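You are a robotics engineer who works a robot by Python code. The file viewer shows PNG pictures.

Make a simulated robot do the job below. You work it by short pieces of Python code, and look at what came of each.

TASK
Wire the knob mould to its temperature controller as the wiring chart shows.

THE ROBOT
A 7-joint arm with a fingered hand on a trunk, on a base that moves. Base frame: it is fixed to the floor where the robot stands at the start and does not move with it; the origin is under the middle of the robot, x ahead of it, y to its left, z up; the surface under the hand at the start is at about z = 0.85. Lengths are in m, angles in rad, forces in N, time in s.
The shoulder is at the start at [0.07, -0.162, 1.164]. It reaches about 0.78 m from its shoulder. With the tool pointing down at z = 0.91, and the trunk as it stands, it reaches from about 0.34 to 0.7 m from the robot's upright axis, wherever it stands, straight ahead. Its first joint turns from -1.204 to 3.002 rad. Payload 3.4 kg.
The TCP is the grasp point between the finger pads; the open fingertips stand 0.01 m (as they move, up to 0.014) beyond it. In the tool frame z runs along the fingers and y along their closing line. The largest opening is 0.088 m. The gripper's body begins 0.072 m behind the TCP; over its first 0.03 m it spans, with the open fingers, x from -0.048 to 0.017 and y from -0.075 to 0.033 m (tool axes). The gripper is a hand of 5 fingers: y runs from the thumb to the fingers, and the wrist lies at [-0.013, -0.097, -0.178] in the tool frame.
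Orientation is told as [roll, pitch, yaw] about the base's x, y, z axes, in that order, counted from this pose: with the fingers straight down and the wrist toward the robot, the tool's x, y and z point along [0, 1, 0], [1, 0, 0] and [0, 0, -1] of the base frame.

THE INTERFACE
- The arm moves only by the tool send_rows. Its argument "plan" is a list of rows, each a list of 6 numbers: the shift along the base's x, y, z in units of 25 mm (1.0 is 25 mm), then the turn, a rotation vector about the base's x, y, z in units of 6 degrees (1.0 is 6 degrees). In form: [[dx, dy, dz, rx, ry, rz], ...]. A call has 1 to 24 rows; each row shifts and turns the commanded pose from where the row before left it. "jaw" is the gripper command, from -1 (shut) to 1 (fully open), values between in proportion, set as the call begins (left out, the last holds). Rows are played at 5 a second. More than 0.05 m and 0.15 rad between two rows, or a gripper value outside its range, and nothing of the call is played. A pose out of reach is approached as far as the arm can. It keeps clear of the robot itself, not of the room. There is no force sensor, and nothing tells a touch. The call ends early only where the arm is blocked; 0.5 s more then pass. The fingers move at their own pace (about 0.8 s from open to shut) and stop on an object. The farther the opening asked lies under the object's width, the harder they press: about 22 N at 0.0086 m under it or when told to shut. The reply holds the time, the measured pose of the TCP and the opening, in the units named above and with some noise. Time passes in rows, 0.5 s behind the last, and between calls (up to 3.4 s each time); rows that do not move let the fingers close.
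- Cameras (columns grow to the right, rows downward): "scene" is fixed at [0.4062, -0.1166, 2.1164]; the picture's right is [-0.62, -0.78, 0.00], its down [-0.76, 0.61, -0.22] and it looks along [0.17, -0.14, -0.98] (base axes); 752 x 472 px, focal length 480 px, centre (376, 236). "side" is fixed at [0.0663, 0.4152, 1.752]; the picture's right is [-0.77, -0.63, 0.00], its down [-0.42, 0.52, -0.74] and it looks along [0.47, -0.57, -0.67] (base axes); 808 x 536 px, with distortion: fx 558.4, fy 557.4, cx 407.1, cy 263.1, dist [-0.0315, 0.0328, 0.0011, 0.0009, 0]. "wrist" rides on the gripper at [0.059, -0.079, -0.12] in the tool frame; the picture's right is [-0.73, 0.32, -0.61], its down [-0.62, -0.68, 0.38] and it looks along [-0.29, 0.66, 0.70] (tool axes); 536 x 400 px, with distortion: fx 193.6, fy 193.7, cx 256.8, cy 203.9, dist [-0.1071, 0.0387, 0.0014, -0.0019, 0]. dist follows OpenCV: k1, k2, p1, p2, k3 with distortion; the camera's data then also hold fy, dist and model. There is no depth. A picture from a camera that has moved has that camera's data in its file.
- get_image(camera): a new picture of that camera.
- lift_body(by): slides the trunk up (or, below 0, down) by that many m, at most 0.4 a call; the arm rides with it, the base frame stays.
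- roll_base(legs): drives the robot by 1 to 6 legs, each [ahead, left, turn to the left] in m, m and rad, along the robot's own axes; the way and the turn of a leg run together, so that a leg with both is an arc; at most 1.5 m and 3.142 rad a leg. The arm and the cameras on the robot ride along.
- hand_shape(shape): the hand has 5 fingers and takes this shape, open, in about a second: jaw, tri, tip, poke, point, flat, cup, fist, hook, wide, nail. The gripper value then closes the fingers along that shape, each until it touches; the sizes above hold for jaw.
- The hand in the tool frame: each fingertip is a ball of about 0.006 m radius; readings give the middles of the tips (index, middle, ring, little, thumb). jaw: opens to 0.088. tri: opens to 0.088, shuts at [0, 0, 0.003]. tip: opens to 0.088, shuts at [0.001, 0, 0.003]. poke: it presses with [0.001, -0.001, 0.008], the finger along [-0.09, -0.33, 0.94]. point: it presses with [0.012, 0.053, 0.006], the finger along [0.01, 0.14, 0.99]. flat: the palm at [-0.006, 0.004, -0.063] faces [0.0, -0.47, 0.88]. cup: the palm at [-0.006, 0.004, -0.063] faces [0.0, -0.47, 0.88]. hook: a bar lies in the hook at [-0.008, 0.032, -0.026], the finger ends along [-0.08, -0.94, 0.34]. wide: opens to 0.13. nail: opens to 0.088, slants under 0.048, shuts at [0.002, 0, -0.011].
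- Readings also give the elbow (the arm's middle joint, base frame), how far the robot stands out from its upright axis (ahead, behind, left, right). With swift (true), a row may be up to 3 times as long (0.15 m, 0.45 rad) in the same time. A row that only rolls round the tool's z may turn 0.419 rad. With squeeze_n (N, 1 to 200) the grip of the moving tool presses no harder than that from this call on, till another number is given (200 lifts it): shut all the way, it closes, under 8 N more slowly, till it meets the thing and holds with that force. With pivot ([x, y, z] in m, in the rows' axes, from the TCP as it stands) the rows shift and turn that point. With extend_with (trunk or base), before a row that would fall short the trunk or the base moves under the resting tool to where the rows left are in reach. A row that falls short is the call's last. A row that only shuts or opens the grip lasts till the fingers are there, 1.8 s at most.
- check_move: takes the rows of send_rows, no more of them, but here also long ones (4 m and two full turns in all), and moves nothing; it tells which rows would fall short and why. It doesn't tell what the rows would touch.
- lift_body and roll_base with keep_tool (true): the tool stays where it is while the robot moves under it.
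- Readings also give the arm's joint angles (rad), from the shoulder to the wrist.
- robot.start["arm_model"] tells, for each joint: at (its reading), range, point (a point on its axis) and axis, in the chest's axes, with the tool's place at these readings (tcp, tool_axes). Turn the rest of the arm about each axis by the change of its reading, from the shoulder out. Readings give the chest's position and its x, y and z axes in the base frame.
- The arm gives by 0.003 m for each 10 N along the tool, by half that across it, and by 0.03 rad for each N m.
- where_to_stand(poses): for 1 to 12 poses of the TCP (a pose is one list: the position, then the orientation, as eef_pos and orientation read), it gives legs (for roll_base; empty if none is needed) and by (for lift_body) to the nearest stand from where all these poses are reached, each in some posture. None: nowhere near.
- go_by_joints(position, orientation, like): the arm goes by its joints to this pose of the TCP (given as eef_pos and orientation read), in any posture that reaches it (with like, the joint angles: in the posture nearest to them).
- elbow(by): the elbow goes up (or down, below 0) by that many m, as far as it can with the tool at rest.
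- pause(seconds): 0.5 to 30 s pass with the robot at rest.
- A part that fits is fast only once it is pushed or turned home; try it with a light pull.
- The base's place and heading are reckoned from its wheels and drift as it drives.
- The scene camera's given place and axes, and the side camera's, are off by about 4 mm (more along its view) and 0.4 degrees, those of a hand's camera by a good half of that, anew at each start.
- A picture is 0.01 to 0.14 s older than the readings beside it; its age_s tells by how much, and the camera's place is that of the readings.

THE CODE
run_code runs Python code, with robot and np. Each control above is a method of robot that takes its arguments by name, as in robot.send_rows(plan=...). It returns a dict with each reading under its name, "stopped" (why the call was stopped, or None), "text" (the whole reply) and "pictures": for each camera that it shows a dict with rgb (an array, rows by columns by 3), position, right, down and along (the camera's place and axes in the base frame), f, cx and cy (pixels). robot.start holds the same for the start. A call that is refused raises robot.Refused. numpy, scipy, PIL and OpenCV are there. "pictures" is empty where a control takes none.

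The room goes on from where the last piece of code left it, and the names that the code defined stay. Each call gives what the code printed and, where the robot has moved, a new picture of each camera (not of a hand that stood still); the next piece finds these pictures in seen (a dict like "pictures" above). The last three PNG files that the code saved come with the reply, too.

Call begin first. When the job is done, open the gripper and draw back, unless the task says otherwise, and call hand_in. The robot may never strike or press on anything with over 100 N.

Request:
begin()

```text
The code runs in /workdir/runs/start0.
t: 0.0
eef_pos: [0.3185, -0.4463, 1.2732]
orientation: [0.003, 0.001, 0.002]
width: 0.0877
shape: jaw
fingertips: [[0.0047, 0.0483, 0.0021], [-0.0093, 0.05, 0.003], [-0.0227, 0.0492, -0.0001], [-0.0367, 0.0483, -0.0161], [0.0001, -0.0506, 0.0011]]
joint angles: [0.604, 2.154, -0.122, 1.604, 2.155, -1.408, -0.04]
elbow: [-0.0011, -0.4222, 1.3169]
trunk travel left (down, up): [-0.65, 0.29]
robot x, y, heading: [0.0005, -0.0007, -0.002]
stands out: [0.382, 0.261, 0.261, 0.514]
chest position: [0.0002, -0.0032, 1.1644]
chest axes: [[1.0, 0.0, 0.0004], [0.0, 1.0, 0.0024], [-0.0004, -0.0024, 1.0]]
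at 0 s; pictures: scene, wrist, side
```

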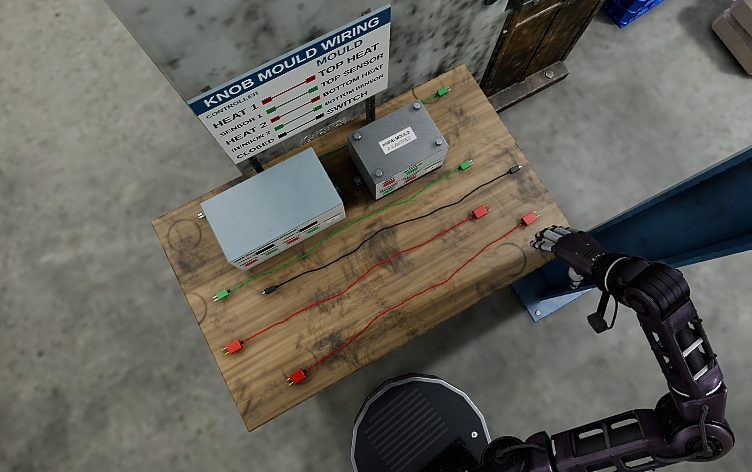

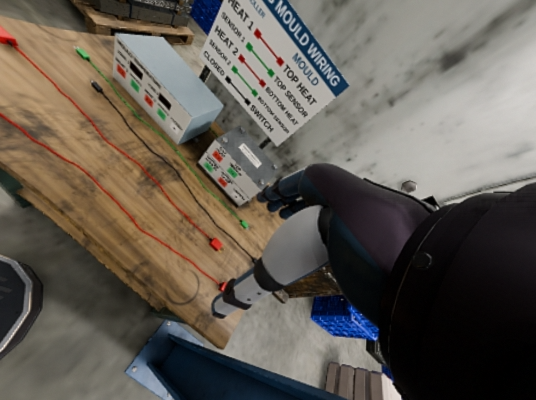

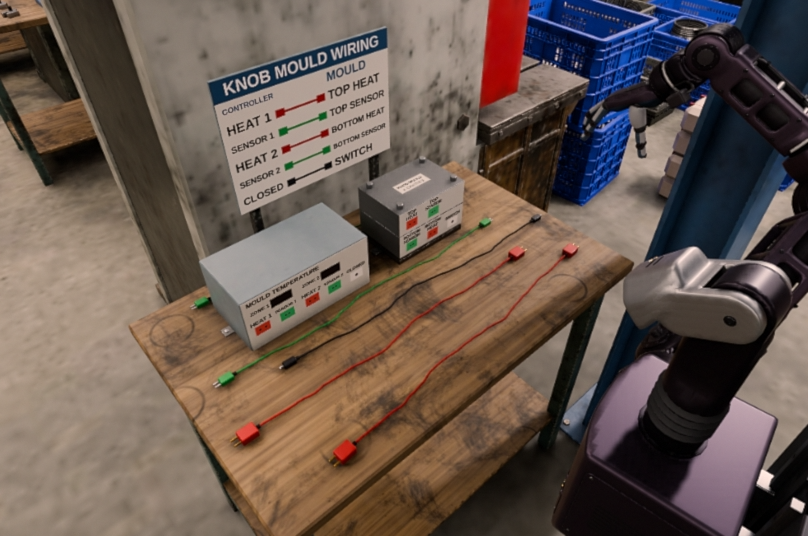

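```python
import cv2, os, json
from PIL import Image
print(os.getcwd())
s=robot.start
for k,v in s.items():
    if k not in('pictures','text'): print(k,v)
for k,p in s['pictures'].items():
    print(k,{a:b for a,b in p.items() if a!='rgb'})
def crop(img,x0,y0,x1,y1,sc,name):
    im=Image.fromarray(img[y0:y1,x0:x1]).resize((int((x1-x0)*sc),int((y1-y0)*sc)),Image.BICUBIC); im.save(name)
P=s['pictures']
crop(P['side']['rgb'],180,130,500,400,4,'a.png')
crop(P['scene']['rgb'],140,40,600,440,3,'b.png')
crop(P['side']['rgb'],190,20,410,220,4,'c.png')
```

```text
/workdir/runs/start0
stopped None
t 0.0
eef_pos [0.3185, -0.4463, 1.2732]
orientation [0.003, 0.001, 0.002]
width 0.0877
shape jaw
fingertips [[0.0047, 0.0483, 0.0021], [-0.0093, 0.05, 0.003], [-0.0227, 0.0492, -0.0001], [-0.0367, 0.0483, -0.0161], [0.0001, -0.0506, 0.0011]]
joint angles [0.604, 2.154, -0.122, 1.604, 2.155, -1.408, -0.04]
elbow [-0.0011, -0.4222, 1.3169]
trunk travel left (down, up) [-0.65, 0.29]
robot x, y, heading [0.0005, -0.0007, -0.002]
stands out [0.382, 0.261, 0.261, 0.514]
chest position [0.0002, -0.0032, 1.1644]
chest axes [[1.0, 0.0, 0.0004], [0.0, 1.0, 0.0024], [-0.0004, -0.0024, 1.0]]
arm_model {'at': [0.60388, 2.15339, -0.12182, 1.60413, 2.15478, -1.40866, -0.04067], 'range': [[-1.15192, 2.96706], [-0.40143, 2.56563], [-2.56563, 2.56563], [0.03491, 2.51327], [-2.86234, 2.86234], [-1.41372, 1.41372], [-3.00197, 3.00197]], 'point': [[0.0705, -0.0923, 0.0002], [0.0705, -0.1588, 0.0004], [0.0415, -0.2361, 0.0425], [-0.001, -0.4184, 0.1546], [0.0648, -0.4454, 0.2068], [0.2219, -0.4521, 0.2893], [0.255, -0.4522, 0.2453]], 'axis': [[0.0, -1.0, 0.0024], [-0.8234, -0.0014, -0.5675], [-0.3122, -0.8339, 0.4551], [-0.3702, 0.5479, 0.7501], [0.8848, -0.0379, 0.4644], [-0.0319, -0.9993, -0.0208], [0.6016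, -0.0026, -0.7988]], 'slides': [False, False, False, False, False, False, False], 'tcp': [0.3187, -0.4401, 0.1114], 'tool_axes': [[-0.0005, 1.0, -0.0036], [1.0, 0.0005, -0.0003], [-0.0003, -0.0036, -1.0]]}
scene {'position': array([ 0.4062, -0.1166,  2.1164]), 'right': array([-0.6232, -0.782 ,  0.    ]), 'down': array([-0.763 ,  0.608 , -0.2195]), 'along': array([ 0.1717, -0.1368, -0.9756]), 'f': 479.5, 'cx': 376.0, 'cy': 236.0, 'age_s': 0.025}
wrist {'position': array([ 0.2382, -0.3858,  1.3935]), 'right': array([ 0.3243, -0.726 ,  0.6065]), 'down': array([-0.6814, -0.624 , -0.3825]), 'along': array([ 0.6562, -0.2893, -0.697 ]), 'f': 193.6, 'cx': 256.8, 'cy': 203.9, 'fy': 193.7, 'dist': array([-0.1071,  0.0387,  0.0014, -0.0019,  0.    ]), 'model': 'radial', 'age_s': 0.04}
side {'position': array([0.0663, 0.4152, 1.752 ]), 'right': array([-0.7749, -0.6321,  0.    ]), 'down': array([-0.4244,  0.5203, -0.7411]), 'along': array([ 0.4684, -0.5743, -0.6714]), 'f': 558.4, 'cx': 407.1, 'cy': 263.1, 'fy': 557.4, 'dist': array([-0.0315,  0.0328,  0.0011,  0.0009,  0.    ]), 'model': 'radial', 'age_s': 0.043}
at 0 s; pictures: a.png, b.png, c.png
```

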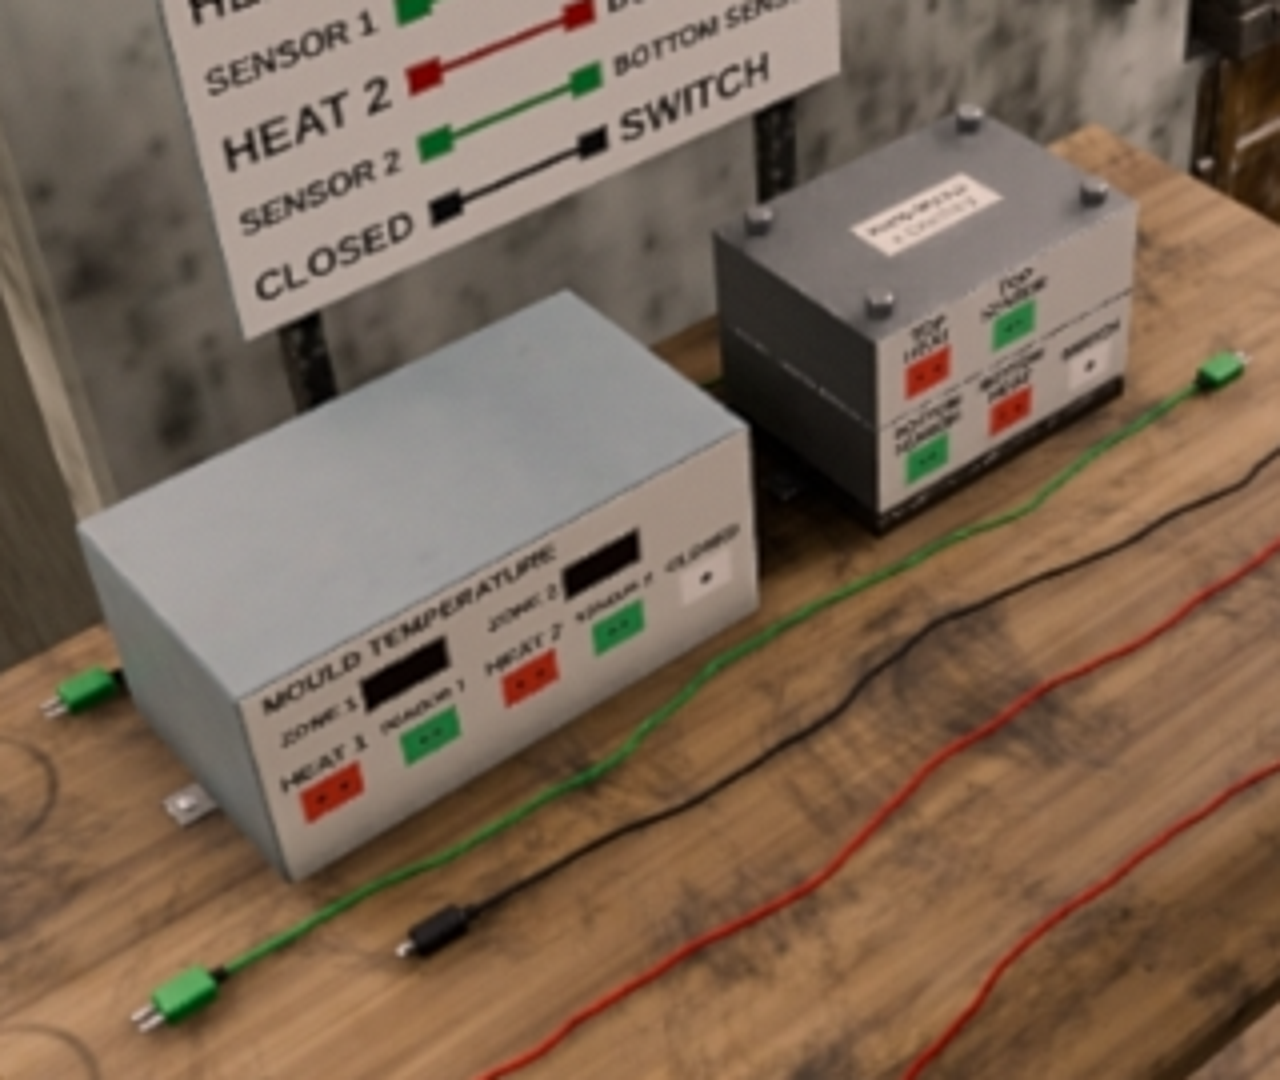

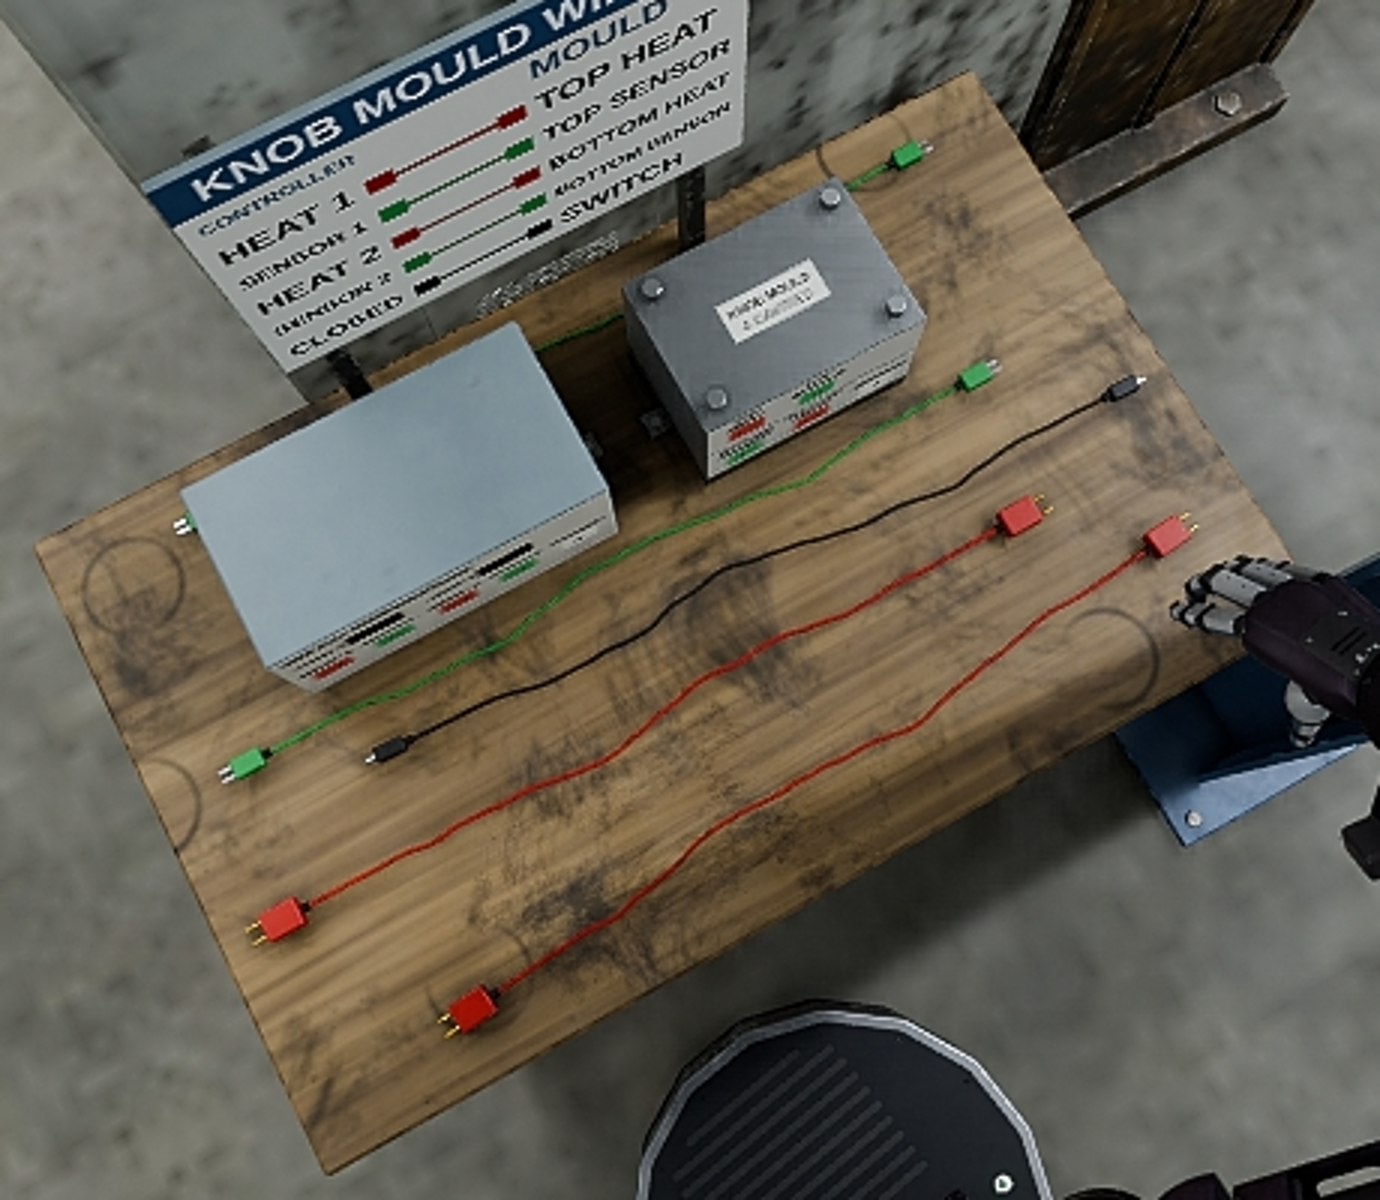

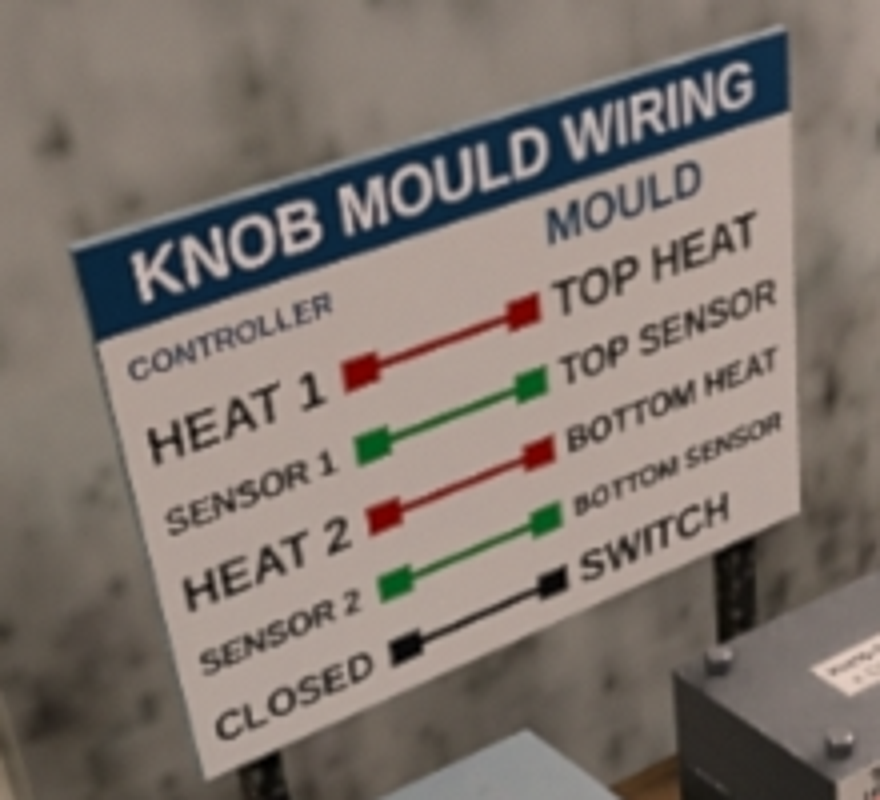

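```python
from scipy.spatial.transform import Rotation as Rot
np.set_printoptions(precision=4,suppress=True,linewidth=150)
def Kd(c):
    K=np.array([[c['f'],0,c['cx']],[0,c.get('fy',c['f']),c['cy']],[0,0,1.]])
    return K,np.array(c.get('dist',np.zeros(5)),float)
def camR(c):
    R=np.array([c['right'],c['down'],c['along']],float).T
    u,_,v=np.linalg.svd(R); return u@v
def ray(c,uv):
    K,d=Kd(c)
    p=cv2.undistortPointsIter(np.array([[uv]],float),K,d,None,None,(3,100,1e-9))[0,0]
    r=camR(c)@np.array([p[0],p[1],1.]); return np.array(c['position'],float),r/np.linalg.norm(r)
def proj(c,X):
    K,d=Kd(c); X=np.atleast_2d(np.array(X,float))
    Xc=(X-c['position'])@camR(c)
    return cv2.projectPoints(Xc,np.zeros(3),np.zeros(3),K,d)[0][:,0].squeeze()
def onz(c,uv,z):
    o,r=ray(c,uv); return o+r*(z-o[2])/r[2]
def tri(obs):
    A=np.zeros((3,3));b=np.zeros(3)
    for c,uv in obs:
        o,r=ray(c,uv);M=np.eye(3)-np.outer(r,r);A+=M;b+=M@o
    X=np.linalg.solve(A,b)
    return X,[np.round(proj(c,X)-uv,1) for c,uv in obs]
P0=P
sc,sd,wr=P['scene'],P['side'],P['wrist']
A=lambda x,y:(180+(x+.5)/4-.5,130+(y+.5)/4-.5)
B=lambda x,y:(140+(x+.5)/3-.5,40+(y+.5)/3-.5)
pts={'ctl_top_fl':(A(238,700),B(266,667)),'ctl_top_fr':(A(748,420),B(609,487)),'ctl_top_br':(A(567,290),B(515,322)),'ctl_top_bl':(A(78,523),B(182,491)),
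'ctl_bot_fl':(A(292,882),B(314,693)),'ctl_bot_fr':(A(759,607),B(619,529)),
'm_top_fl':(A(876,340),B(708,431)),'m_top_fr':(A(1137,203),B(927,318)),'m_top_bl':(A(714,232),B(622,288)),'m_bot_fl':(A(877,535),B(708,480)),
'H1':(A(332,792),B(333,667)),'S1':(A(430,736),B(394,635)),'H2':(A(530,679),B(458,602)),'S2':(A(618,626),B(518,571)),
'TH':(A(927,372),B(746,431)),'TS':(A(1014,324),B(816,392)),'BS':(A(927,458),B(744,453)),'BH':(A(1010,410),B(811,416)),
'g1L':(A(185,993),B(247,763)),'g1R':(A(1220,370),B(975,376)),'kL':(A(438,930),B(391,748)),
'r1L':((247,433),B(282,919)),'r2L':((345,451),B(472,1008)),'r1R':((516,253),B(1020,515)),'r2R':((570,250),B(1166,536)),'kR':((535,218),B(1124,388)),
'tab_bl':((129,325),B(35,545)),'tab_fr':((634,264),None)}
for k,(a,b) in pts.items():
    if b is None: print(k,onz(sd,a,.85));continue
    print(k,*tri([(sd,a),(sc,b)]))
for k,b in {'tab_fl':B(329,1175),'tab_br':B(968,68),'g2R':B(906,155),'g2Lpins':B(180,525)}.items(): print(k,onz(sc,b,.855))
print('g2L',onz(sd,A(87,688),.858))
print('chart',tri([(sd,(241,215)),(sc,B(286,374))]),tri([(sd,(390,148)),(sc,B(741,143))]),tri([(sd,(208,81)),(sc,B(143,187))]))
```

```text
ctl_top_fl [0.7817 0.0443 0.9734] [array([1.7, 0.3]), array([-1.4, -0.2])]
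ctl_top_fr [ 0.728  -0.2627  0.9805] [array([1.9, 0.2]), array([-1.6, -0.4])]
ctl_top_br [ 0.8952 -0.2894  0.9759] [array([2.2, 0.3]), array([-2. , -0.5])]
ctl_top_bl [0.948  0.0158 0.9734] [array([2.5, 0.5]), array([-2.1, -0.4])]
ctl_bot_fl [0.7809 0.0436 0.8356] [array([1.9, 0.2]), array([-1.5, -0.3])]
ctl_bot_fr [ 0.7307 -0.2644  0.8356] [array([1.6, 0.2]), array([-1.3, -0.4])]
m_top_fl [ 0.7134 -0.3549  0.988 ] [array([2. , 0.2]), array([-1.7, -0.5])]
m_top_fr [ 0.6768 -0.5599  0.9898] [array([2.1, 0.1]), array([-1.9, -0.6])]
m_top_bl [ 0.8587 -0.3773  0.9862] [array([1.9, 0.3]), array([-1.8, -0.5])]
m_bot_fl [ 0.717  -0.3577  0.8353] [array([1.8, 0.2]), array([-1.5, -0.4])]
H1 [0.7754 0.0115 0.8822] [array([1.7, 0.2]), array([-1.4, -0.3])]
S1 [ 0.7652 -0.0466  0.8829] [array([1.7, 0.2]), array([-1.3, -0.3])]
H2 [ 0.7535 -0.108   0.8847] [array([1.5, 0.2]), array([-1.3, -0.3])]
S2 [ 0.7427 -0.1655  0.8877] [array([1.7, 0.2]), array([-1.4, -0.4])]
TH [ 0.7034 -0.3884  0.9497] [array([1.9, 0.2]), array([-1.6, -0.5])]
TS [ 0.6931 -0.4579  0.9493] [array([1.6, 0.1]), array([-1.5, -0.4])]
BS [ 0.7049 -0.3901  0.8823] [array([1.6, 0.1]), array([-1.4, -0.4])]
BH [ 0.6949 -0.4598  0.881 ] [array([1.6, 0.1]), array([-1.4, -0.4])]
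g1L [0.7647 0.125  0.8394] [array([1.5, 0.2]), array([-1.1, -0.2])]
g1R [ 0.6376 -0.6141  0.8476] [array([1.6, 0.1]), array([-1.4, -0.4])]
kL [0.6967 0.0177 0.8384] [array([1.7, 0.2]), array([-1.3, -0.3])]
r1L [0.6341 0.1773 0.8407] [array([1.5, 0.1]), array([-1. , -0.2])]
r2L [0.471  0.0913 0.8432] [array([0.7, 0.1]), array([-0.5, -0.1])]
r1R [ 0.5095 -0.5579  0.8486] [array([1.5, 0. ]), array([-1.3, -0.4])]
r2R [ 0.4109 -0.6478  0.8523] [array([ 1.1, -0. ]), array([-1. , -0.3])]
kR [ 0.5429 -0.7142  0.848 ] [array([2., 0.]), array([-1.8, -0.6])]
tab_bl [1.0589 0.1679 0.824 ] [array([1.9, 0.3]), array([-1.5, -0.2])]
tab_fr [ 0.2701 -0.6997  0.85  ]
tab_fl [0.4364 0.2594 0.855 ]
tab_br [ 0.8789 -0.8174  0.855 ]
g2R [ 0.8452 -0.7094  0.855 ]
g2Lpins [0.9741 0.045  0.855 ]
g2L [0.9641 0.0388 0.858 ]
chart (array([ 0.9588, -0.1111,  1.0126]), [array([2. , 0.4]), array([-1.8, -0.4])]) (array([ 0.8888, -0.5306,  1.0139]), [array([1.6, 0.2]), array([-1.6, -0.5])]) (array([ 0.9608, -0.1126,  1.3176]), [array([2.6, 0.8]), array([-2.7, -0.6])])
at 0 s; pictures: none, as the robot has not moved
```

```python
import time
from scipy.optimize import least_squares
R0=np.array([[0,1,0],[1,0,0],[0,0,-1.]]).T
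def ori2R(o): return Rot.from_euler('xyz',o).as_matrix()@R0
def R2ori(R): return Rot.from_matrix(R@R0.T).as_euler('xyz')
AM=robot.start['arm_model']
QA=np.array(AM['at']);QR=np.array(AM['range']);PT=np.array(AM['point']);AX=np.array(AM['axis']);AX/=np.linalg.norm(AX,axis=1)[:,None]
TA=np.array(AM['tool_axes']).T
def fk(q,chest=np.array([0,-.003,1.1644]),hd=0.):
    R=np.eye(3);t=np.zeros(3);pts=[]
    for i in range(7):
        pts.append(R@PT[i]+t)
        Ri=Rot.from_rotvec(AX[i]*(q[i]-QA[i])).as_matrix()
        t=t+R@(PT[i]-Ri@PT[i]);R=R@Ri
    H=Rot.from_euler('z',hd).as_matrix()
    return H@(R@AM['tcp']+t)+chest,H@R@TA,np.array(pts)@H.T+chest
def ik(p,R,q0,chest=np.array([0,-.003,1.1644]),hd=0.,w=0.002):
    def f(q):
        a,b,_=fk(q,chest,hd)
        return np.r_[a-p,.3*Rot.from_matrix(b@R.T).as_rotvec(),w*(q-QR.mean(1))/(QR[:,1]-QR[:,0])*2]
    r=least_squares(f,np.clip(q0,QR[:,0]+.021,QR[:,1]-.021),bounds=(QR[:,0]+.02,QR[:,1]-.02))
    return r.x,np.linalg.norm(r.fun[:6])
# plug-frame pose: heading h of pins, tilt th (hand leans away from pins), side s=+1 pins along +x tool, -1 along -x
def Rg(h,th,s=1):
    f=np.array([np.cos(h),np.sin(h),0]);u=np.array([0,0,1.])
    z=f*np.sin(th)-u*np.cos(th);x=s*(f*np.cos(th)+u*np.sin(th))
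    return np.array([x,np.cross(z,x),z]).T
d2r=np.pi/180
HP=-9.9*d2r
for nm,p in {'H1':[.755,.015,.89],'CL':[.71,-.22,.89],'BS':[.685,-.387,.89],'SW':[.66,-.525,.89]}.items():
  for s_ in (1,-1):
    for ch in ([0,0,1.1644],[0.09,-0.015,1.1644],[0.09,-.015,1.25]):
      q,e=ik(np.array(p),Rg(HP,30*d2r,s_),QA,np.array(ch),0)
      print(nm,s_,ch,np.round(q,2),round(e,4),fk(q,np.array(ch))[2][3])
print(onz(sc,(533,322),0),onz(sc,(511,284),0),onz(sc,(590,290),0))
```

```text
H1 1 [0, 0, 1.1644] [-1.13  2.55  0.9   1.74  1.2  -1.14  2.98] 0.2933 [ 0.3209 -0.3135  1.2629]
H1 1 [0.09, -0.015, 1.1644] [-1.13  2.55  0.95  1.83  1.26 -1.24  2.98] 0.2627 [ 0.4109 -0.3279  1.2641]
H1 1 [0.09, -0.015, 1.25] [-1.13  2.55  0.23  1.79  2.84  0.3   1.32] 0.3891 [ 0.4071 -0.3417  1.3357]
H1 -1 [0, 0, 1.1644] [-1.13  2.55  0.74  1.62  2.17 -0.09 -1.01] 0.2027 [ 0.3208 -0.3161  1.2591]
H1 -1 [0.09, -0.015, 1.1644] [-1.13  2.55  0.75  1.77  1.11 -0.11  0.07] 0.1537 [ 0.4108 -0.331   1.2594]
H1 -1 [0.09, -0.015, 1.25] [ 1.    0.1  -0.99  0.77  1.13 -0.71 -1.19] 0.0 [ 0.4291 -0.1808  1.0952]
CL 1 [0, 0, 1.1644] [ 1.25 -0.06 -0.3   0.21 -0.53 -1.28  2.21] 0.0014 [ 0.3714 -0.1317  1.0943]
CL 1 [0.09, -0.015, 1.1644] [-1.13  2.55  0.69  1.7   1.22 -1.22  2.98] 0.1055 [ 0.4106 -0.3321  1.258 ]
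CL 1 [0.09, -0.015, 1.25] [-1.13  2.55  0.54  1.7   1.24 -1.02  2.98] 0.158 [ 0.4099 -0.3349  1.3406]
CL -1 [0, 0, 1.1644] [ 1.26  0.25 -0.03  0.21  0.87 -1.14 -2.03] 0.0027 [ 0.3644 -0.2358  1.1018]
CL -1 [0.09, -0.015, 1.1644] [ 0.99  0.79 -0.97  1.31  1.54 -0.9  -1.32] 0.0 [ 0.3648 -0.377   1.0497]
CL -1 [0.09, -0.015, 1.25] [ 0.83  0.67 -0.88  1.12  1.53 -0.82 -1.54] 0.0 [ 0.3614 -0.3489  1.0914]
BS 1 [0, 0, 1.1644] [ 1.04  0.21  0.01  0.63 -0.59 -1.24  1.82] 0.0 [ 0.3455 -0.2248  1.0371]
BS 1 [0.09, -0.015, 1.1644] [ 1.53  0.82 -1.98  1.41  0.81 -1.39  2.76] 0.0 [ 0.3896 -0.3822  1.1455]
BS 1 [0.09, -0.015, 1.25] [ 0.62 -0.03  0.45  1.21 -0.84 -1.17  1.57] 0.0 [ 0.3609 -0.1765  1.0136]
BS -1 [0, 0, 1.1644] [ 1.24  0.54 -0.13  0.2   1.09 -1.26 -2.23] 0.0374 [ 0.3329 -0.3133  1.1052]
BS -1 [0.09, -0.015, 1.1644] [ 0.89  0.89 -0.62  0.94  1.72 -1.19 -1.86] 0.0 [ 0.3374 -0.4028  1.0527]
BS -1 [0.09, -0.015, 1.25] [ 0.82  0.7  -0.42  0.64  1.58 -1.18 -2.13] 0.0001 [ 0.3567 -0.3641  1.1035]
SW 1 [0, 0, 1.1644] [ 1.22  0.47 -0.13  0.2  -0.38 -0.89  1.76] 0.0081 [ 0.3409 -0.2944  1.0959]
SW 1 [0.09, -0.015, 1.1644] [ 0.72  0.88 -0.52  1.24  0.23 -1.39  2.  ] 0.0 [ 0.3163 -0.4023  1.0241]
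SW 1 [0.09, -0.015, 1.25] [ 0.63  0.29  0.47  1.02 -0.55 -1.05  1.47] 0.0 [ 0.354  -0.2762  1.0305]
SW -1 [0, 0, 1.1644] [ 1.23  0.76 -0.58  0.2   1.6  -1.26 -2.35] 0.0885 [ 0.2987 -0.3615  1.109 ]
SW -1 [0.09, -0.015, 1.1644] [ 1.2   0.87 -0.84  0.2   1.9  -1.39 -2.42] 0.0265 [ 0.369  -0.3957  1.105 ]
SW -1 [0.09, -0.015, 1.25] [ 0.98  0.77 -0.15  0.2   1.37 -1.32 -2.51] 0.0452 [ 0.3623 -0.3867  1.1493]
[ 0.0534 -0.7084  0.    ] [ 0.2361 -0.7448  0.    ] [-0.0008 -0.9996  0.    ]
at 0 s; pictures: none, as the robot has not moved
```

```python
ST={'r':robot.start}
def upd(r):
    ST['r']=r
    if r.get('stopped'): print('STOPPED:',r['stopped'])
    return r
def cur():
    r=ST['r']; return np.array(r['eef_pos'],float),ori2R(r['orientation'])
def rows_to(p0,R0_,p,R,v=0.03,w=0.12):
    dp=np.array(p)-p0; rv=Rot.from_matrix(R@R0_.T).as_rotvec()
    n=int(max(1,np.ceil(np.linalg.norm(dp)/v),np.ceil(np.linalg.norm(rv)/w)))
    return [list(map(float,np.r_[dp/n/.025,rv/n/(6*d2r)]))]*n
def send(rows,**k):
    for i in range(0,len(rows),24):
        r=upd(robot.send_rows(plan=rows[i:i+24],**k))
        if r.get('stopped'): break
    return r
def goto(p,R=None,v=0.03,w=0.12,**k):
    p0,Rc=cur()
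    if R is None: R=Rc
    r=send(rows_to(p0,Rc,p,R,v,w),**k)
    return r
def chk(p,R):
    p0,Rc=cur()
    print(robot.check_move(plan=rows_to(p0,Rc,p,R,.1,.3))['text'])
def st():
    r=ST['r'];print('p',r['eef_pos'],'o',r['orientation'],'w',r['width'],'q',r['joint angles'],'elb',r['elbow'],'chest',r['chest position'])
chk([.45,-.02,1.25],ori2R([0,0,0]))
r=goto([.45,-.02,1.25],ori2R([0,0,0]));print(r['text'])
```

```text
would fall short: row 5 (row 5: joint 2, 6 at its end (1 is at the shoulder); short by 0.045 m and 0.0 rad; another posture of the arm reaches the last pose; with extend_with the robot looks for a place from which the rows are in reach)
fingertips at the last pose, as now bent (base frame): [[0.499, -0.013, 1.249], [0.5, -0.027, 1.248], [0.5, -0.041, 1.251], [0.498, -0.054, 1.267], [0.4, -0.018, 1.249]]
t: 3.8
eef_pos: [0.4372, -0.0642, 1.2529]
orientation: [-0.001, 0.003, -0.002]
width: 0.0877
shape: jaw
fingertips: [[0.0047, 0.0483, 0.0021], [-0.0093, 0.05, 0.003], [-0.0227, 0.0492, -0.0001], [-0.0367, 0.0483, -0.0161], [0.0001, -0.0506, 0.0011]]
joint angles: [-0.565, 2.567, 1.274, 1.852, 1.836, -1.403, 1.21]
elbow: [0.2225, -0.3054, 1.3895]
out of reach, approached as far as the arm can: row 14 (row 14: joint 2, 6 at its end (1 is at the shoulder); short by 0.017 m and 0.0 rad)
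joints allow a turn about the tool's z of: [0.0, -1.571]
trunk travel left (down, up): [-0.65, 0.29]
robot x, y, heading: [0.0005, -0.0007, -0.002]
stands out: [0.501, 0.261, 0.261, 0.375]
chest position: [0.0018, -0.0032, 1.1632]
chest axes: [[1.0, 0.0, -0.0005], [0.0, 1.0, 0.0014], [0.0005, -0.0014, 1.0]]
at 4 s; pictures: scene, wrist, side
```

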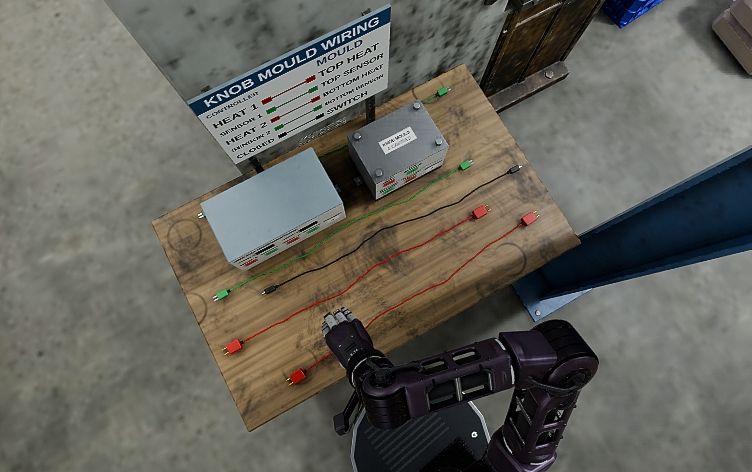

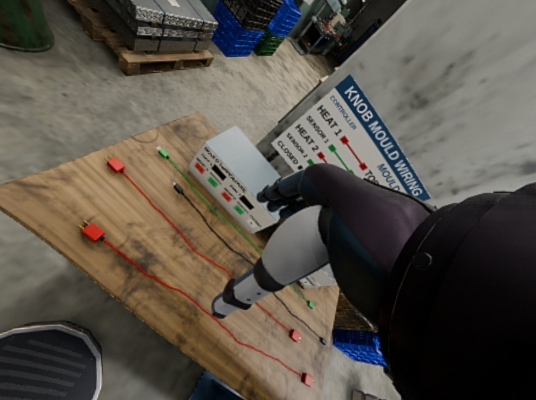

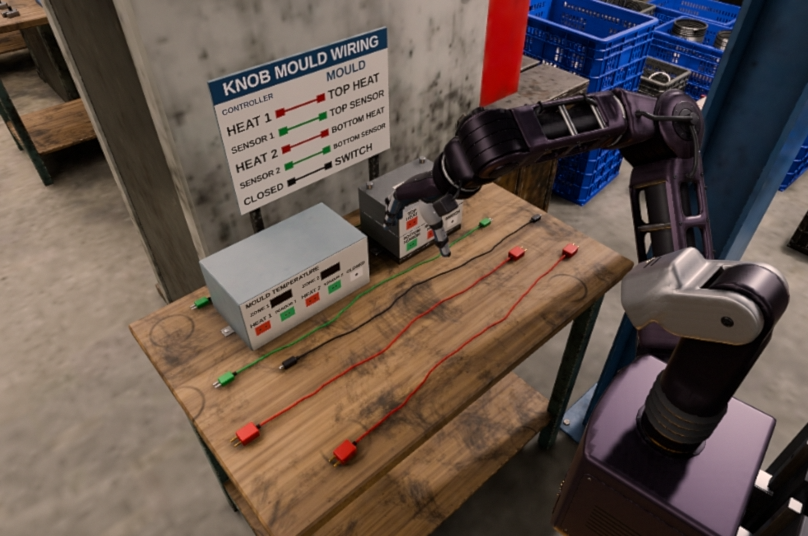

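```python
def img(c):
    r=robot.get_image(camera=c); 
    if 'eef_pos' in r: ST['r']=r
    p=r['pictures'][c]; return p
def cropc(c,X,half,scl):
    u=proj(c,X);x0=int(u[0]-half);y0=int(u[1]-half)
    im=Image.fromarray(c['rgb']).crop((x0,y0,x0+2*half,y0+2*half)).resize((2*half*scl,2*half*scl),Image.BICUBIC)
    return im
def tile(ims,nc,name):
    w=max(i.size[0] for i in ims);h=max(i.size[1] for i in ims);nr=(len(ims)+nc-1)//nc
    o=Image.new('RGB',(w*nc,h*nr))
    for k,i in enumerate(ims): o.paste(i,((k%nc)*w,(k//nc)*h))
    o.save(name)
Z=[[0,0,0,0,0,0]]
r=goto([.45,-.08,1.25],ori2R([0,0,-.9]));st()
ims=[];wi=[]
for sh in ['tri','tip','nail']:
    upd(robot.hand_shape(shape=sh))
    r=send(Z*3,jaw=-0.45)
    print(sh,r['width'],r['fingertips'])
    p,R=cur()
    c=r['pictures']
    ims.append(cropc(c['side'],p+[0,0,.05],75,4));wi.append(Image.fromarray(c['wrist']['rgb']).crop((150,100,450,400)).resize((600,600),Image.BICUBIC))
tile(ims+wi,3,'a.png')
```

```text
p [0.4367, -0.0651, 1.2528] o [0.007, -0.002, -0.011] w 0.0877 q [-0.562, 2.562, 1.271, 1.859, 1.831, -1.4, 1.223] elb [0.2237, -0.3081, 1.3914] chest [0.0017, -0.0033, 1.1632]
tri 0.0228 [[0.0068, 0.0179, 0.0043], [-0.0076, 0.0179, 0.0035], [-0.0211, -0.006, -0.0466], [-0.0293, -0.0067, -0.0513], [-0.0005, -0.0188, 0.0014]]
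Traceback (most recent call last):
  File "code5", line 24, in <module>
    ims.append(cropc(c['side'],p+[0,0,.05],75,4));wi.append(Image.fromarray(c['wrist']['rgb']).crop((150,100,450,400)).resize((600,600),Image.BICUBIC))
                     ~^^^^^^^^
KeyError: 'side'
at 7 s; pictures: scene, wrist, side
```

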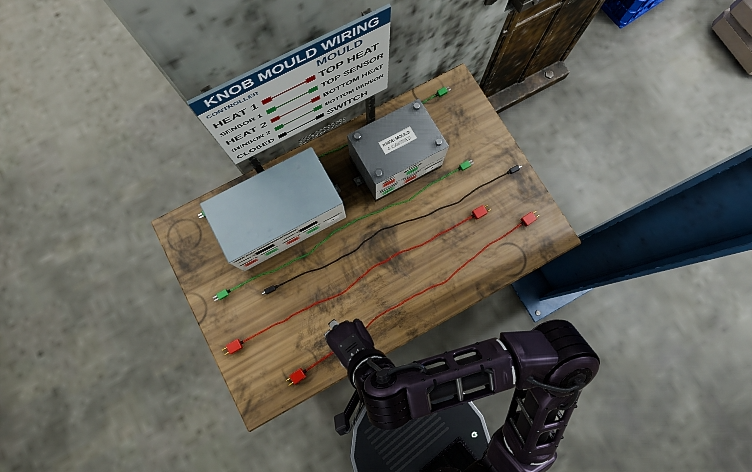

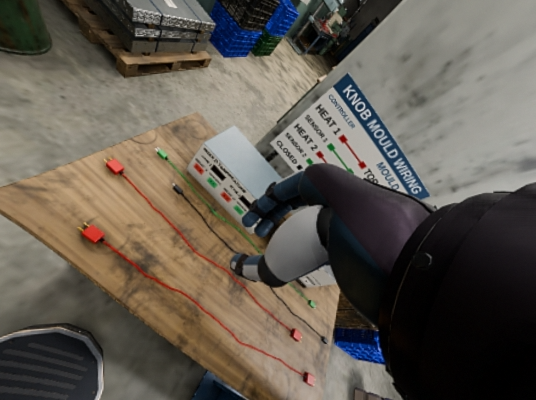

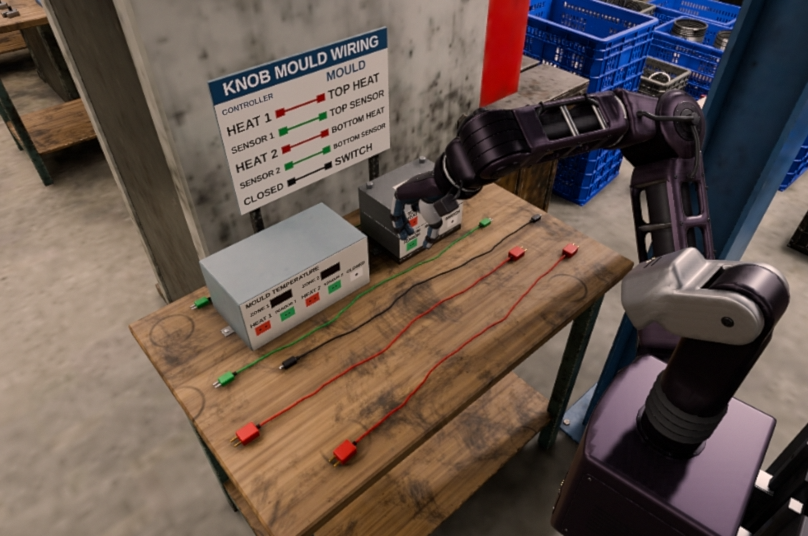

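```python
SK=[np.array([[0,-a[2],a[1]],[a[2],0,-a[0]],[-a[1],a[0],0]]) for a in AX]
SK2=[k@k for k in SK]; TCP0=np.array(AM['tcp'])
u_,_,v_=np.linalg.svd(TA);TA=u_@v_
def fkc(q):
    R=np.eye(3);t=np.zeros(3);pts=np.zeros((7,3));ax=np.zeros((7,3))
    for i in range(7):
        pts[i]=R@PT[i]+t;ax[i]=R@AX[i];a=q[i]-QA[i]
        Ri=np.eye(3)+np.sin(a)*SK[i]+(1-np.cos(a))*SK2[i]
        t=t+R@(PT[i]-Ri@PT[i]);R=R@Ri
    return R@TCP0+t,R@TA,pts,ax
def Rz(a): return np.array([[np.cos(a),-np.sin(a),0],[np.sin(a),np.cos(a),0],[0,0,1]])
QM=QR.mean(1);QH=(QR[:,1]-QR[:,0])/2
def marg(q): return np.minimum(q-QR[:,0],QR[:,1]-q)
def ikc(p,R,q,it=60,k=0.15):
    q=np.array(q,float)
    for i in range(it):
        a,b,pts,ax=fkc(q)
        e=np.r_[p-a,.3*cv2.Rodrigues(R@b.T)[0].ravel()]
        J=np.r_[np.cross(ax,a-pts).T,.3*ax.T]
        Ji=J.T@np.linalg.inv(J@J.T+(1e-5+.1*e@e)*np.eye(6))
        g=np.exp(-(q-QR[:,0])/.25)-np.exp(-(QR[:,1]-q)/.25)
        dq=Ji@e+((np.eye(7)-Ji@J)@g*k if i<it-6 else 0)
        q=np.clip(q+dq*min(1,.4/max(1e-9,abs(dq).max())),QR[:,0],QR[:,1])
    return q,np.linalg.norm(e),pts
rng=np.random.default_rng(0)
SEEDS=[[.8,.4,0,1.2,0,-.8,1.5],[.8,.4,0,1.2,0,-.8,0],[1,1,-1,1.2,1,-1,0],[1,1,-1,1.2,1,-1,2.5],[.8,.4,0,1.2,2,.8,-1],[.8,.4,0,1.2,-2,.8,-1]]
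def best_ik(p,R,stand,seeds=SEEDS):
    x,y,h,z=stand;H=Rz(h);c=np.array([x,y,z]);out=None
    for s0 in seeds:
        q,e,pts=ikc(H.T@(np.array(p)-c),H.T@R,s0,40)
        sc_=marg(q).min() if e<.002 else -e
        if out is None or sc_>out[0]: out=(sc_,q,H@pts[3]+c)
    return out
def W(n,t,z): return Rz(HP)@np.array([n,t,z])
def T(p): return Rz(HP).T@np.array(p)
TH_=15*d2r
posesL={'g1L':(W(.732,.255,.85),Rg(80*d2r,TH_)),'kL':(W(.683,.137,.85),Rg(80*d2r,TH_)),'r1L':(W(.594,.284,.85),Rg(80*d2r,TH_)),'r2L':(W(.448,.171,.85),Rg(80*d2r,TH_)),
'H1':(W(.745,.145,.885),Rg(HP,TH_)),'CL':(W(.745,-.095,.885),Rg(HP,TH_))}
t0=time.time()
for hd in (0,30,55):
  for t_ in (0.1,.2,.3):
    for z in (1.2,1.3):
      b=W(.09,t_,0);stand=(b[0],b[1],HP+hd*d2r,z)
      print(hd,t_,z,{k:round(best_ik(*v,stand,SEEDS[:4])[0],2) for k,v in posesL.items()})
print(time.time()-t0)
```

```text
0 0.1 1.2 {'g1L': np.float64(0.13), 'kL': np.float64(0.54), 'r1L': np.float64(0.29), 'r2L': np.float64(-0.01), 'H1': np.float64(-0.05), 'CL': np.float64(0.08)}
0 0.1 1.3 {'g1L': np.float64(-0.04), 'kL': np.float64(0.59), 'r1L': np.float64(0.3), 'r2L': np.float64(0.3), 'H1': np.float64(-0.08), 'CL': np.float64(-0.01)}
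0 0.2 1.2 {'g1L': np.float64(0.55), 'kL': np.float64(0.63), 'r1L': np.float64(0.3), 'r2L': np.float64(0.02), 'H1': np.float64(-0.01), 'CL': np.float64(0.19)}
0 0.2 1.3 {'g1L': np.float64(0.2), 'kL': np.float64(0.84), 'r1L': np.float64(0.47), 'r2L': np.float64(0.33), 'H1': np.float64(-0.04), 'CL': np.float64(-0.01)}
0 0.3 1.2 {'g1L': np.float64(0.72), 'kL': np.float64(0.78), 'r1L': np.float64(0.38), 'r2L': np.float64(0.12), 'H1': np.float64(0.05), 'CL': np.float64(0.28)}
0 0.3 1.3 {'g1L': np.float64(0.62), 'kL': np.float64(0.88), 'r1L': np.float64(0.56), 'r2L': np.float64(0.44), 'H1': np.float64(-0.02), 'CL': np.float64(-0.03)}
30 0.1 1.2 {'g1L': np.float64(0.49), 'kL': np.float64(0.47), 'r1L': np.float64(0.15), 'r2L': np.float64(-0.01), 'H1': np.float64(0.04), 'CL': np.float64(0.29)}
30 0.1 1.3 {'g1L': np.float64(0.72), 'kL': np.float64(0.67), 'r1L': np.float64(0.3), 'r2L': np.float64(0.32), 'H1': np.float64(0.07), 'CL': np.float64(0.32)}
30 0.2 1.2 {'g1L': np.float64(0.56), 'kL': np.float64(0.69), 'r1L': np.float64(0.19), 'r2L': np.float64(-0.03), 'H1': np.float64(0.09), 'CL': np.float64(0.35)}
30 0.2 1.3 {'g1L': np.float64(0.78), 'kL': np.float64(0.86), 'r1L': np.float64(0.36), 'r2L': np.float64(0.29), 'H1': np.float64(0.22), 'CL': np.float64(0.36)}
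30 0.3 1.2 {'g1L': np.float64(0.72), 'kL': np.float64(0.79), 'r1L': np.float64(0.36), 'r2L': np.float64(0.0), 'H1': np.float64(0.23), 'CL': np.float64(0.31)}
30 0.3 1.3 {'g1L': np.float64(0.94), 'kL': np.float64(1.08), 'r1L': np.float64(0.54), 'r2L': np.float64(0.34), 'H1': np.float64(0.3), 'CL': np.float64(0.46)}
55 0.1 1.2 {'g1L': np.float64(0.53), 'kL': np.float64(0.58), 'r1L': np.float64(0.12), 'r2L': np.float64(-0.05), 'H1': np.float64(0.33), 'CL': np.float64(0.42)}
55 0.1 1.3 {'g1L': np.float64(0.72), 'kL': np.float64(0.75), 'r1L': np.float64(0.27), 'r2L': np.float64(0.26), 'H1': np.float64(0.29), 'CL': np.float64(0.37)}
55 0.2 1.2 {'g1L': np.float64(0.76), 'kL': np.float64(0.63), 'r1L': np.float64(0.28), 'r2L': np.float64(-0.04), 'H1': np.float64(0.41), 'CL': np.float64(0.42)}
55 0.2 1.3 {'g1L': np.float64(0.88), 'kL': np.float64(0.53), 'r1L': np.float64(0.4), 'r2L': np.float64(0.27), 'H1': np.float64(0.36), 'CL': np.float64(0.37)}
55 0.3 1.2 {'g1L': np.float64(0.82), 'kL': np.float64(0.68), 'r1L': np.float64(0.27), 'r2L': np.float64(0.08), 'H1': np.float64(0.43), 'CL': np.float64(0.75)}
55 0.3 1.3 {'g1L': np.float64(0.76), 'kL': np.float64(0.75), 'r1L': np.float64(0.47), 'r2L': np.float64(0.2), 'H1': np.float64(0.38), 'CL': np.float64(0.6)}
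6.02533483505249
at 7 s; pictures: none, as the robot has not moved
```

```python
r=upd(robot.lift_body(by=0.13));st()
def stand_now():
    r=ST['r'];c=r['chest position'];return (c[0],c[1],r['robot x, y, heading'][2],c[2])
p=np.array([.5,-.25,1.15]);R=ori2R([0,-.2,-.4])
for s0 in SEEDS:
    print(best_ik(p,R,stand_now(),[s0]))
```

```text
p [0.4359, -0.0641, 1.3825] o [0.007, -0.002, -0.011] w 0.0225 q [-0.574, 2.559, 1.285, 1.864, 1.822, -1.408, 1.23] elb [0.2246, -0.3122, 1.5169] chest [0.0017, -0.0013, 1.2931]
(np.float64(0.0), array([ 1.8902,  1.1122, -1.9086,  2.2197,  0.7992, -1.4137,  1.6029]), array([ 0.2272, -0.4256,  1.3354]))
(np.float64(-0.19608076291763563), array([ 0.9981, -0.4014,  0.764 ,  2.2912, -0.7847, -1.4137, -0.7973]), array([ 0.3286, -0.0585,  1.152 ]))
(np.float64(0.028650827067033813), array([ 1.97  ,  1.0976, -2.0064,  2.2197,  0.8087, -1.3851,  1.6343]), array([ 0.2271, -0.4237,  1.3465]))
(np.float64(0.05607535458880997), array([ 2.0332,  1.0826, -2.085 ,  2.2197,  0.816 , -1.3576,  1.6608]), array([ 0.227 , -0.4216,  1.3558]))
(np.float64(-0.23423353025274105), array([ 0.5792,  0.0056,  0.1715,  2.3616,  2.8623,  1.4137, -3.002 ]), array([ 0.2643, -0.1685,  1.0502]))
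(np.float64(0.029772918703716122), array([ 1.9733,  1.0972, -2.0106,  2.2204, -2.3328,  1.3839, -1.5057]), array([ 0.227 , -0.4236,  1.3469]))
at 9 s; pictures: scene, wrist, side
```

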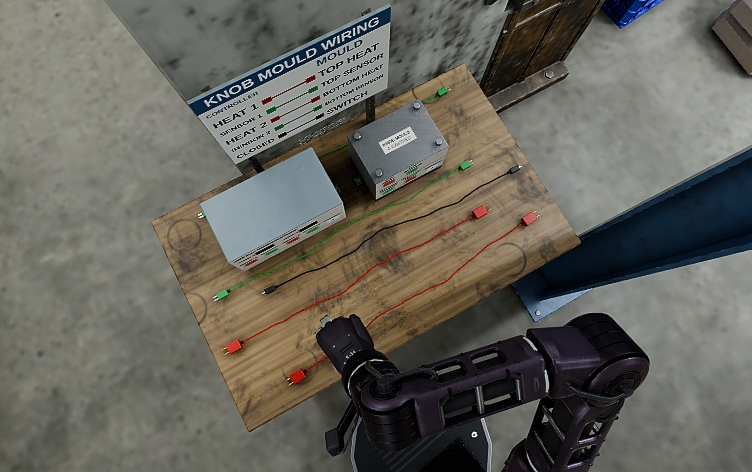

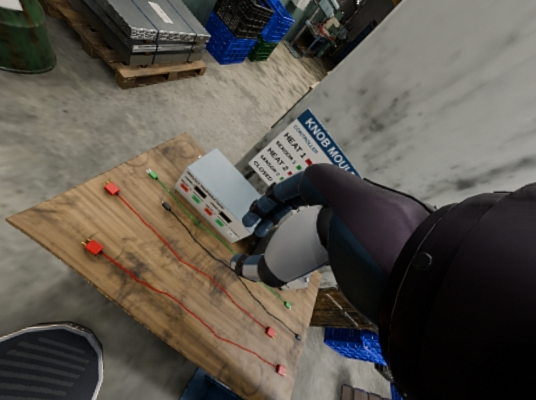

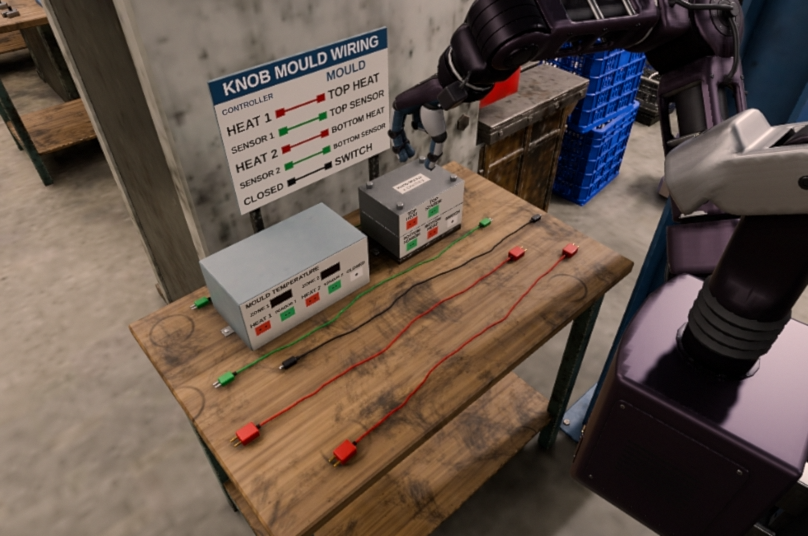

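```python
p=np.array([.57,-.25,1.08]);R=ori2R([0,-.35,-.4])
for s0 in SEEDS[:4]:
    print(best_ik(p,R,stand_now(),[s0]))
b=best_ik(p,R,stand_now(),SEEDS[:4])
r=upd(robot.go_by_joints(position=list(p),orientation=list(R2ori(R)),like=list(b[1])));st()
```

```text
(np.float64(-0.020664783524959828), array([ 0.8315,  0.8752, -0.8752,  1.9726,  0.2405, -1.4137,  1.214 ]), array([ 0.2423, -0.3837,  1.162 ]))
(np.float64(-0.0023433143352960734), array([ 0.5006, -0.11  ,  0.2432,  1.9712, -0.3108, -1.4137, -0.0046]), array([ 0.2438, -0.1342,  1.0365]))
(np.float64(0.023421428203987738), array([ 1.1855,  0.9796, -1.3576,  1.9713,  0.3447, -1.3903,  1.4777]), array([ 0.2547, -0.4017,  1.226 ]))
(np.float64(0.09322540344250929), array([ 1.4823,  0.983 , -1.7425,  1.9714,  0.4042, -1.3205,  1.6593]), array([ 0.2649, -0.4022,  1.2718]))
p [0.5704, -0.2495, 1.0808] o [0.001, -0.349, -0.401] w 0.0225 q [1.611, 0.963, -1.878, 1.976, 0.447, -1.304, 1.712] elb [0.2686, -0.402, 1.2849] chest [0.0009, -0.0016, 1.2848]
at 14 s; pictures: scene, wrist, side
```

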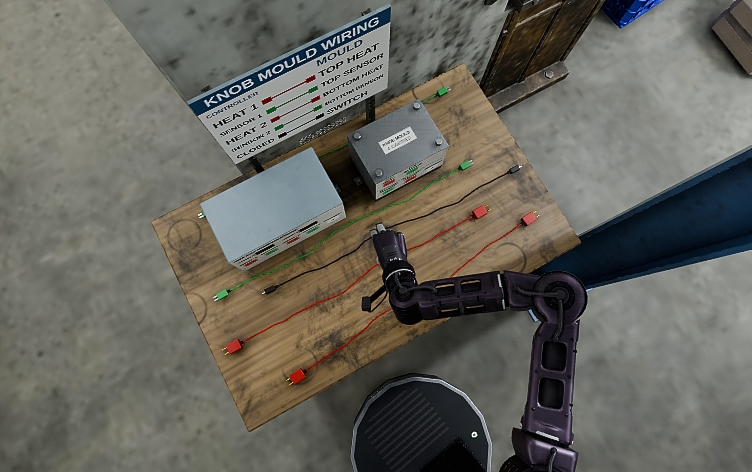

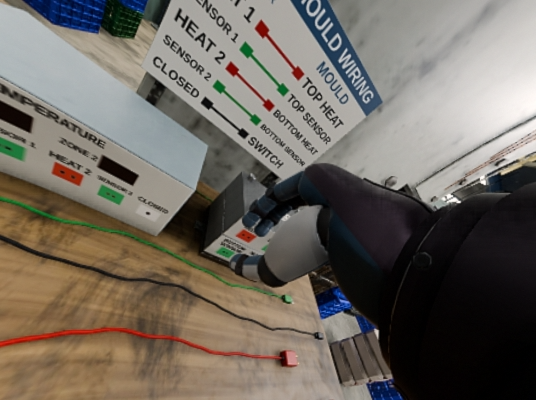

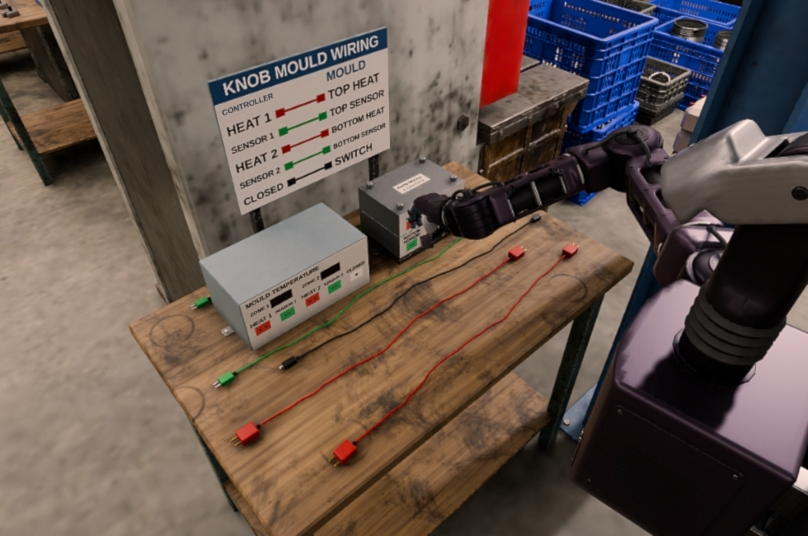

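```python
L=[]
for i in range(10):
    r=robot.get_image(camera='wrist');c=r['pictures']['wrist']
    if i==0: print(r.keys());print(r['text'])
    p=np.array(r['eef_pos']);R=ori2R(r['orientation'])
    print(r['t'],p,r['orientation'],c['position'],R.T@(c['position']-p),R.T@c['along'],r['joint angles'])
```

```text
dict_keys(['stopped', 'text', 'taken', 'pictures'])
taken
Traceback (most recent call last):
  File "code9", line 6, in <module>
    p=np.array(r['eef_pos']);R=ori2R(r['orientation'])
               ~^^^^^^^^^^^
KeyError: 'eef_pos'
at 14 s; pictures: none, as the robot has not moved
```

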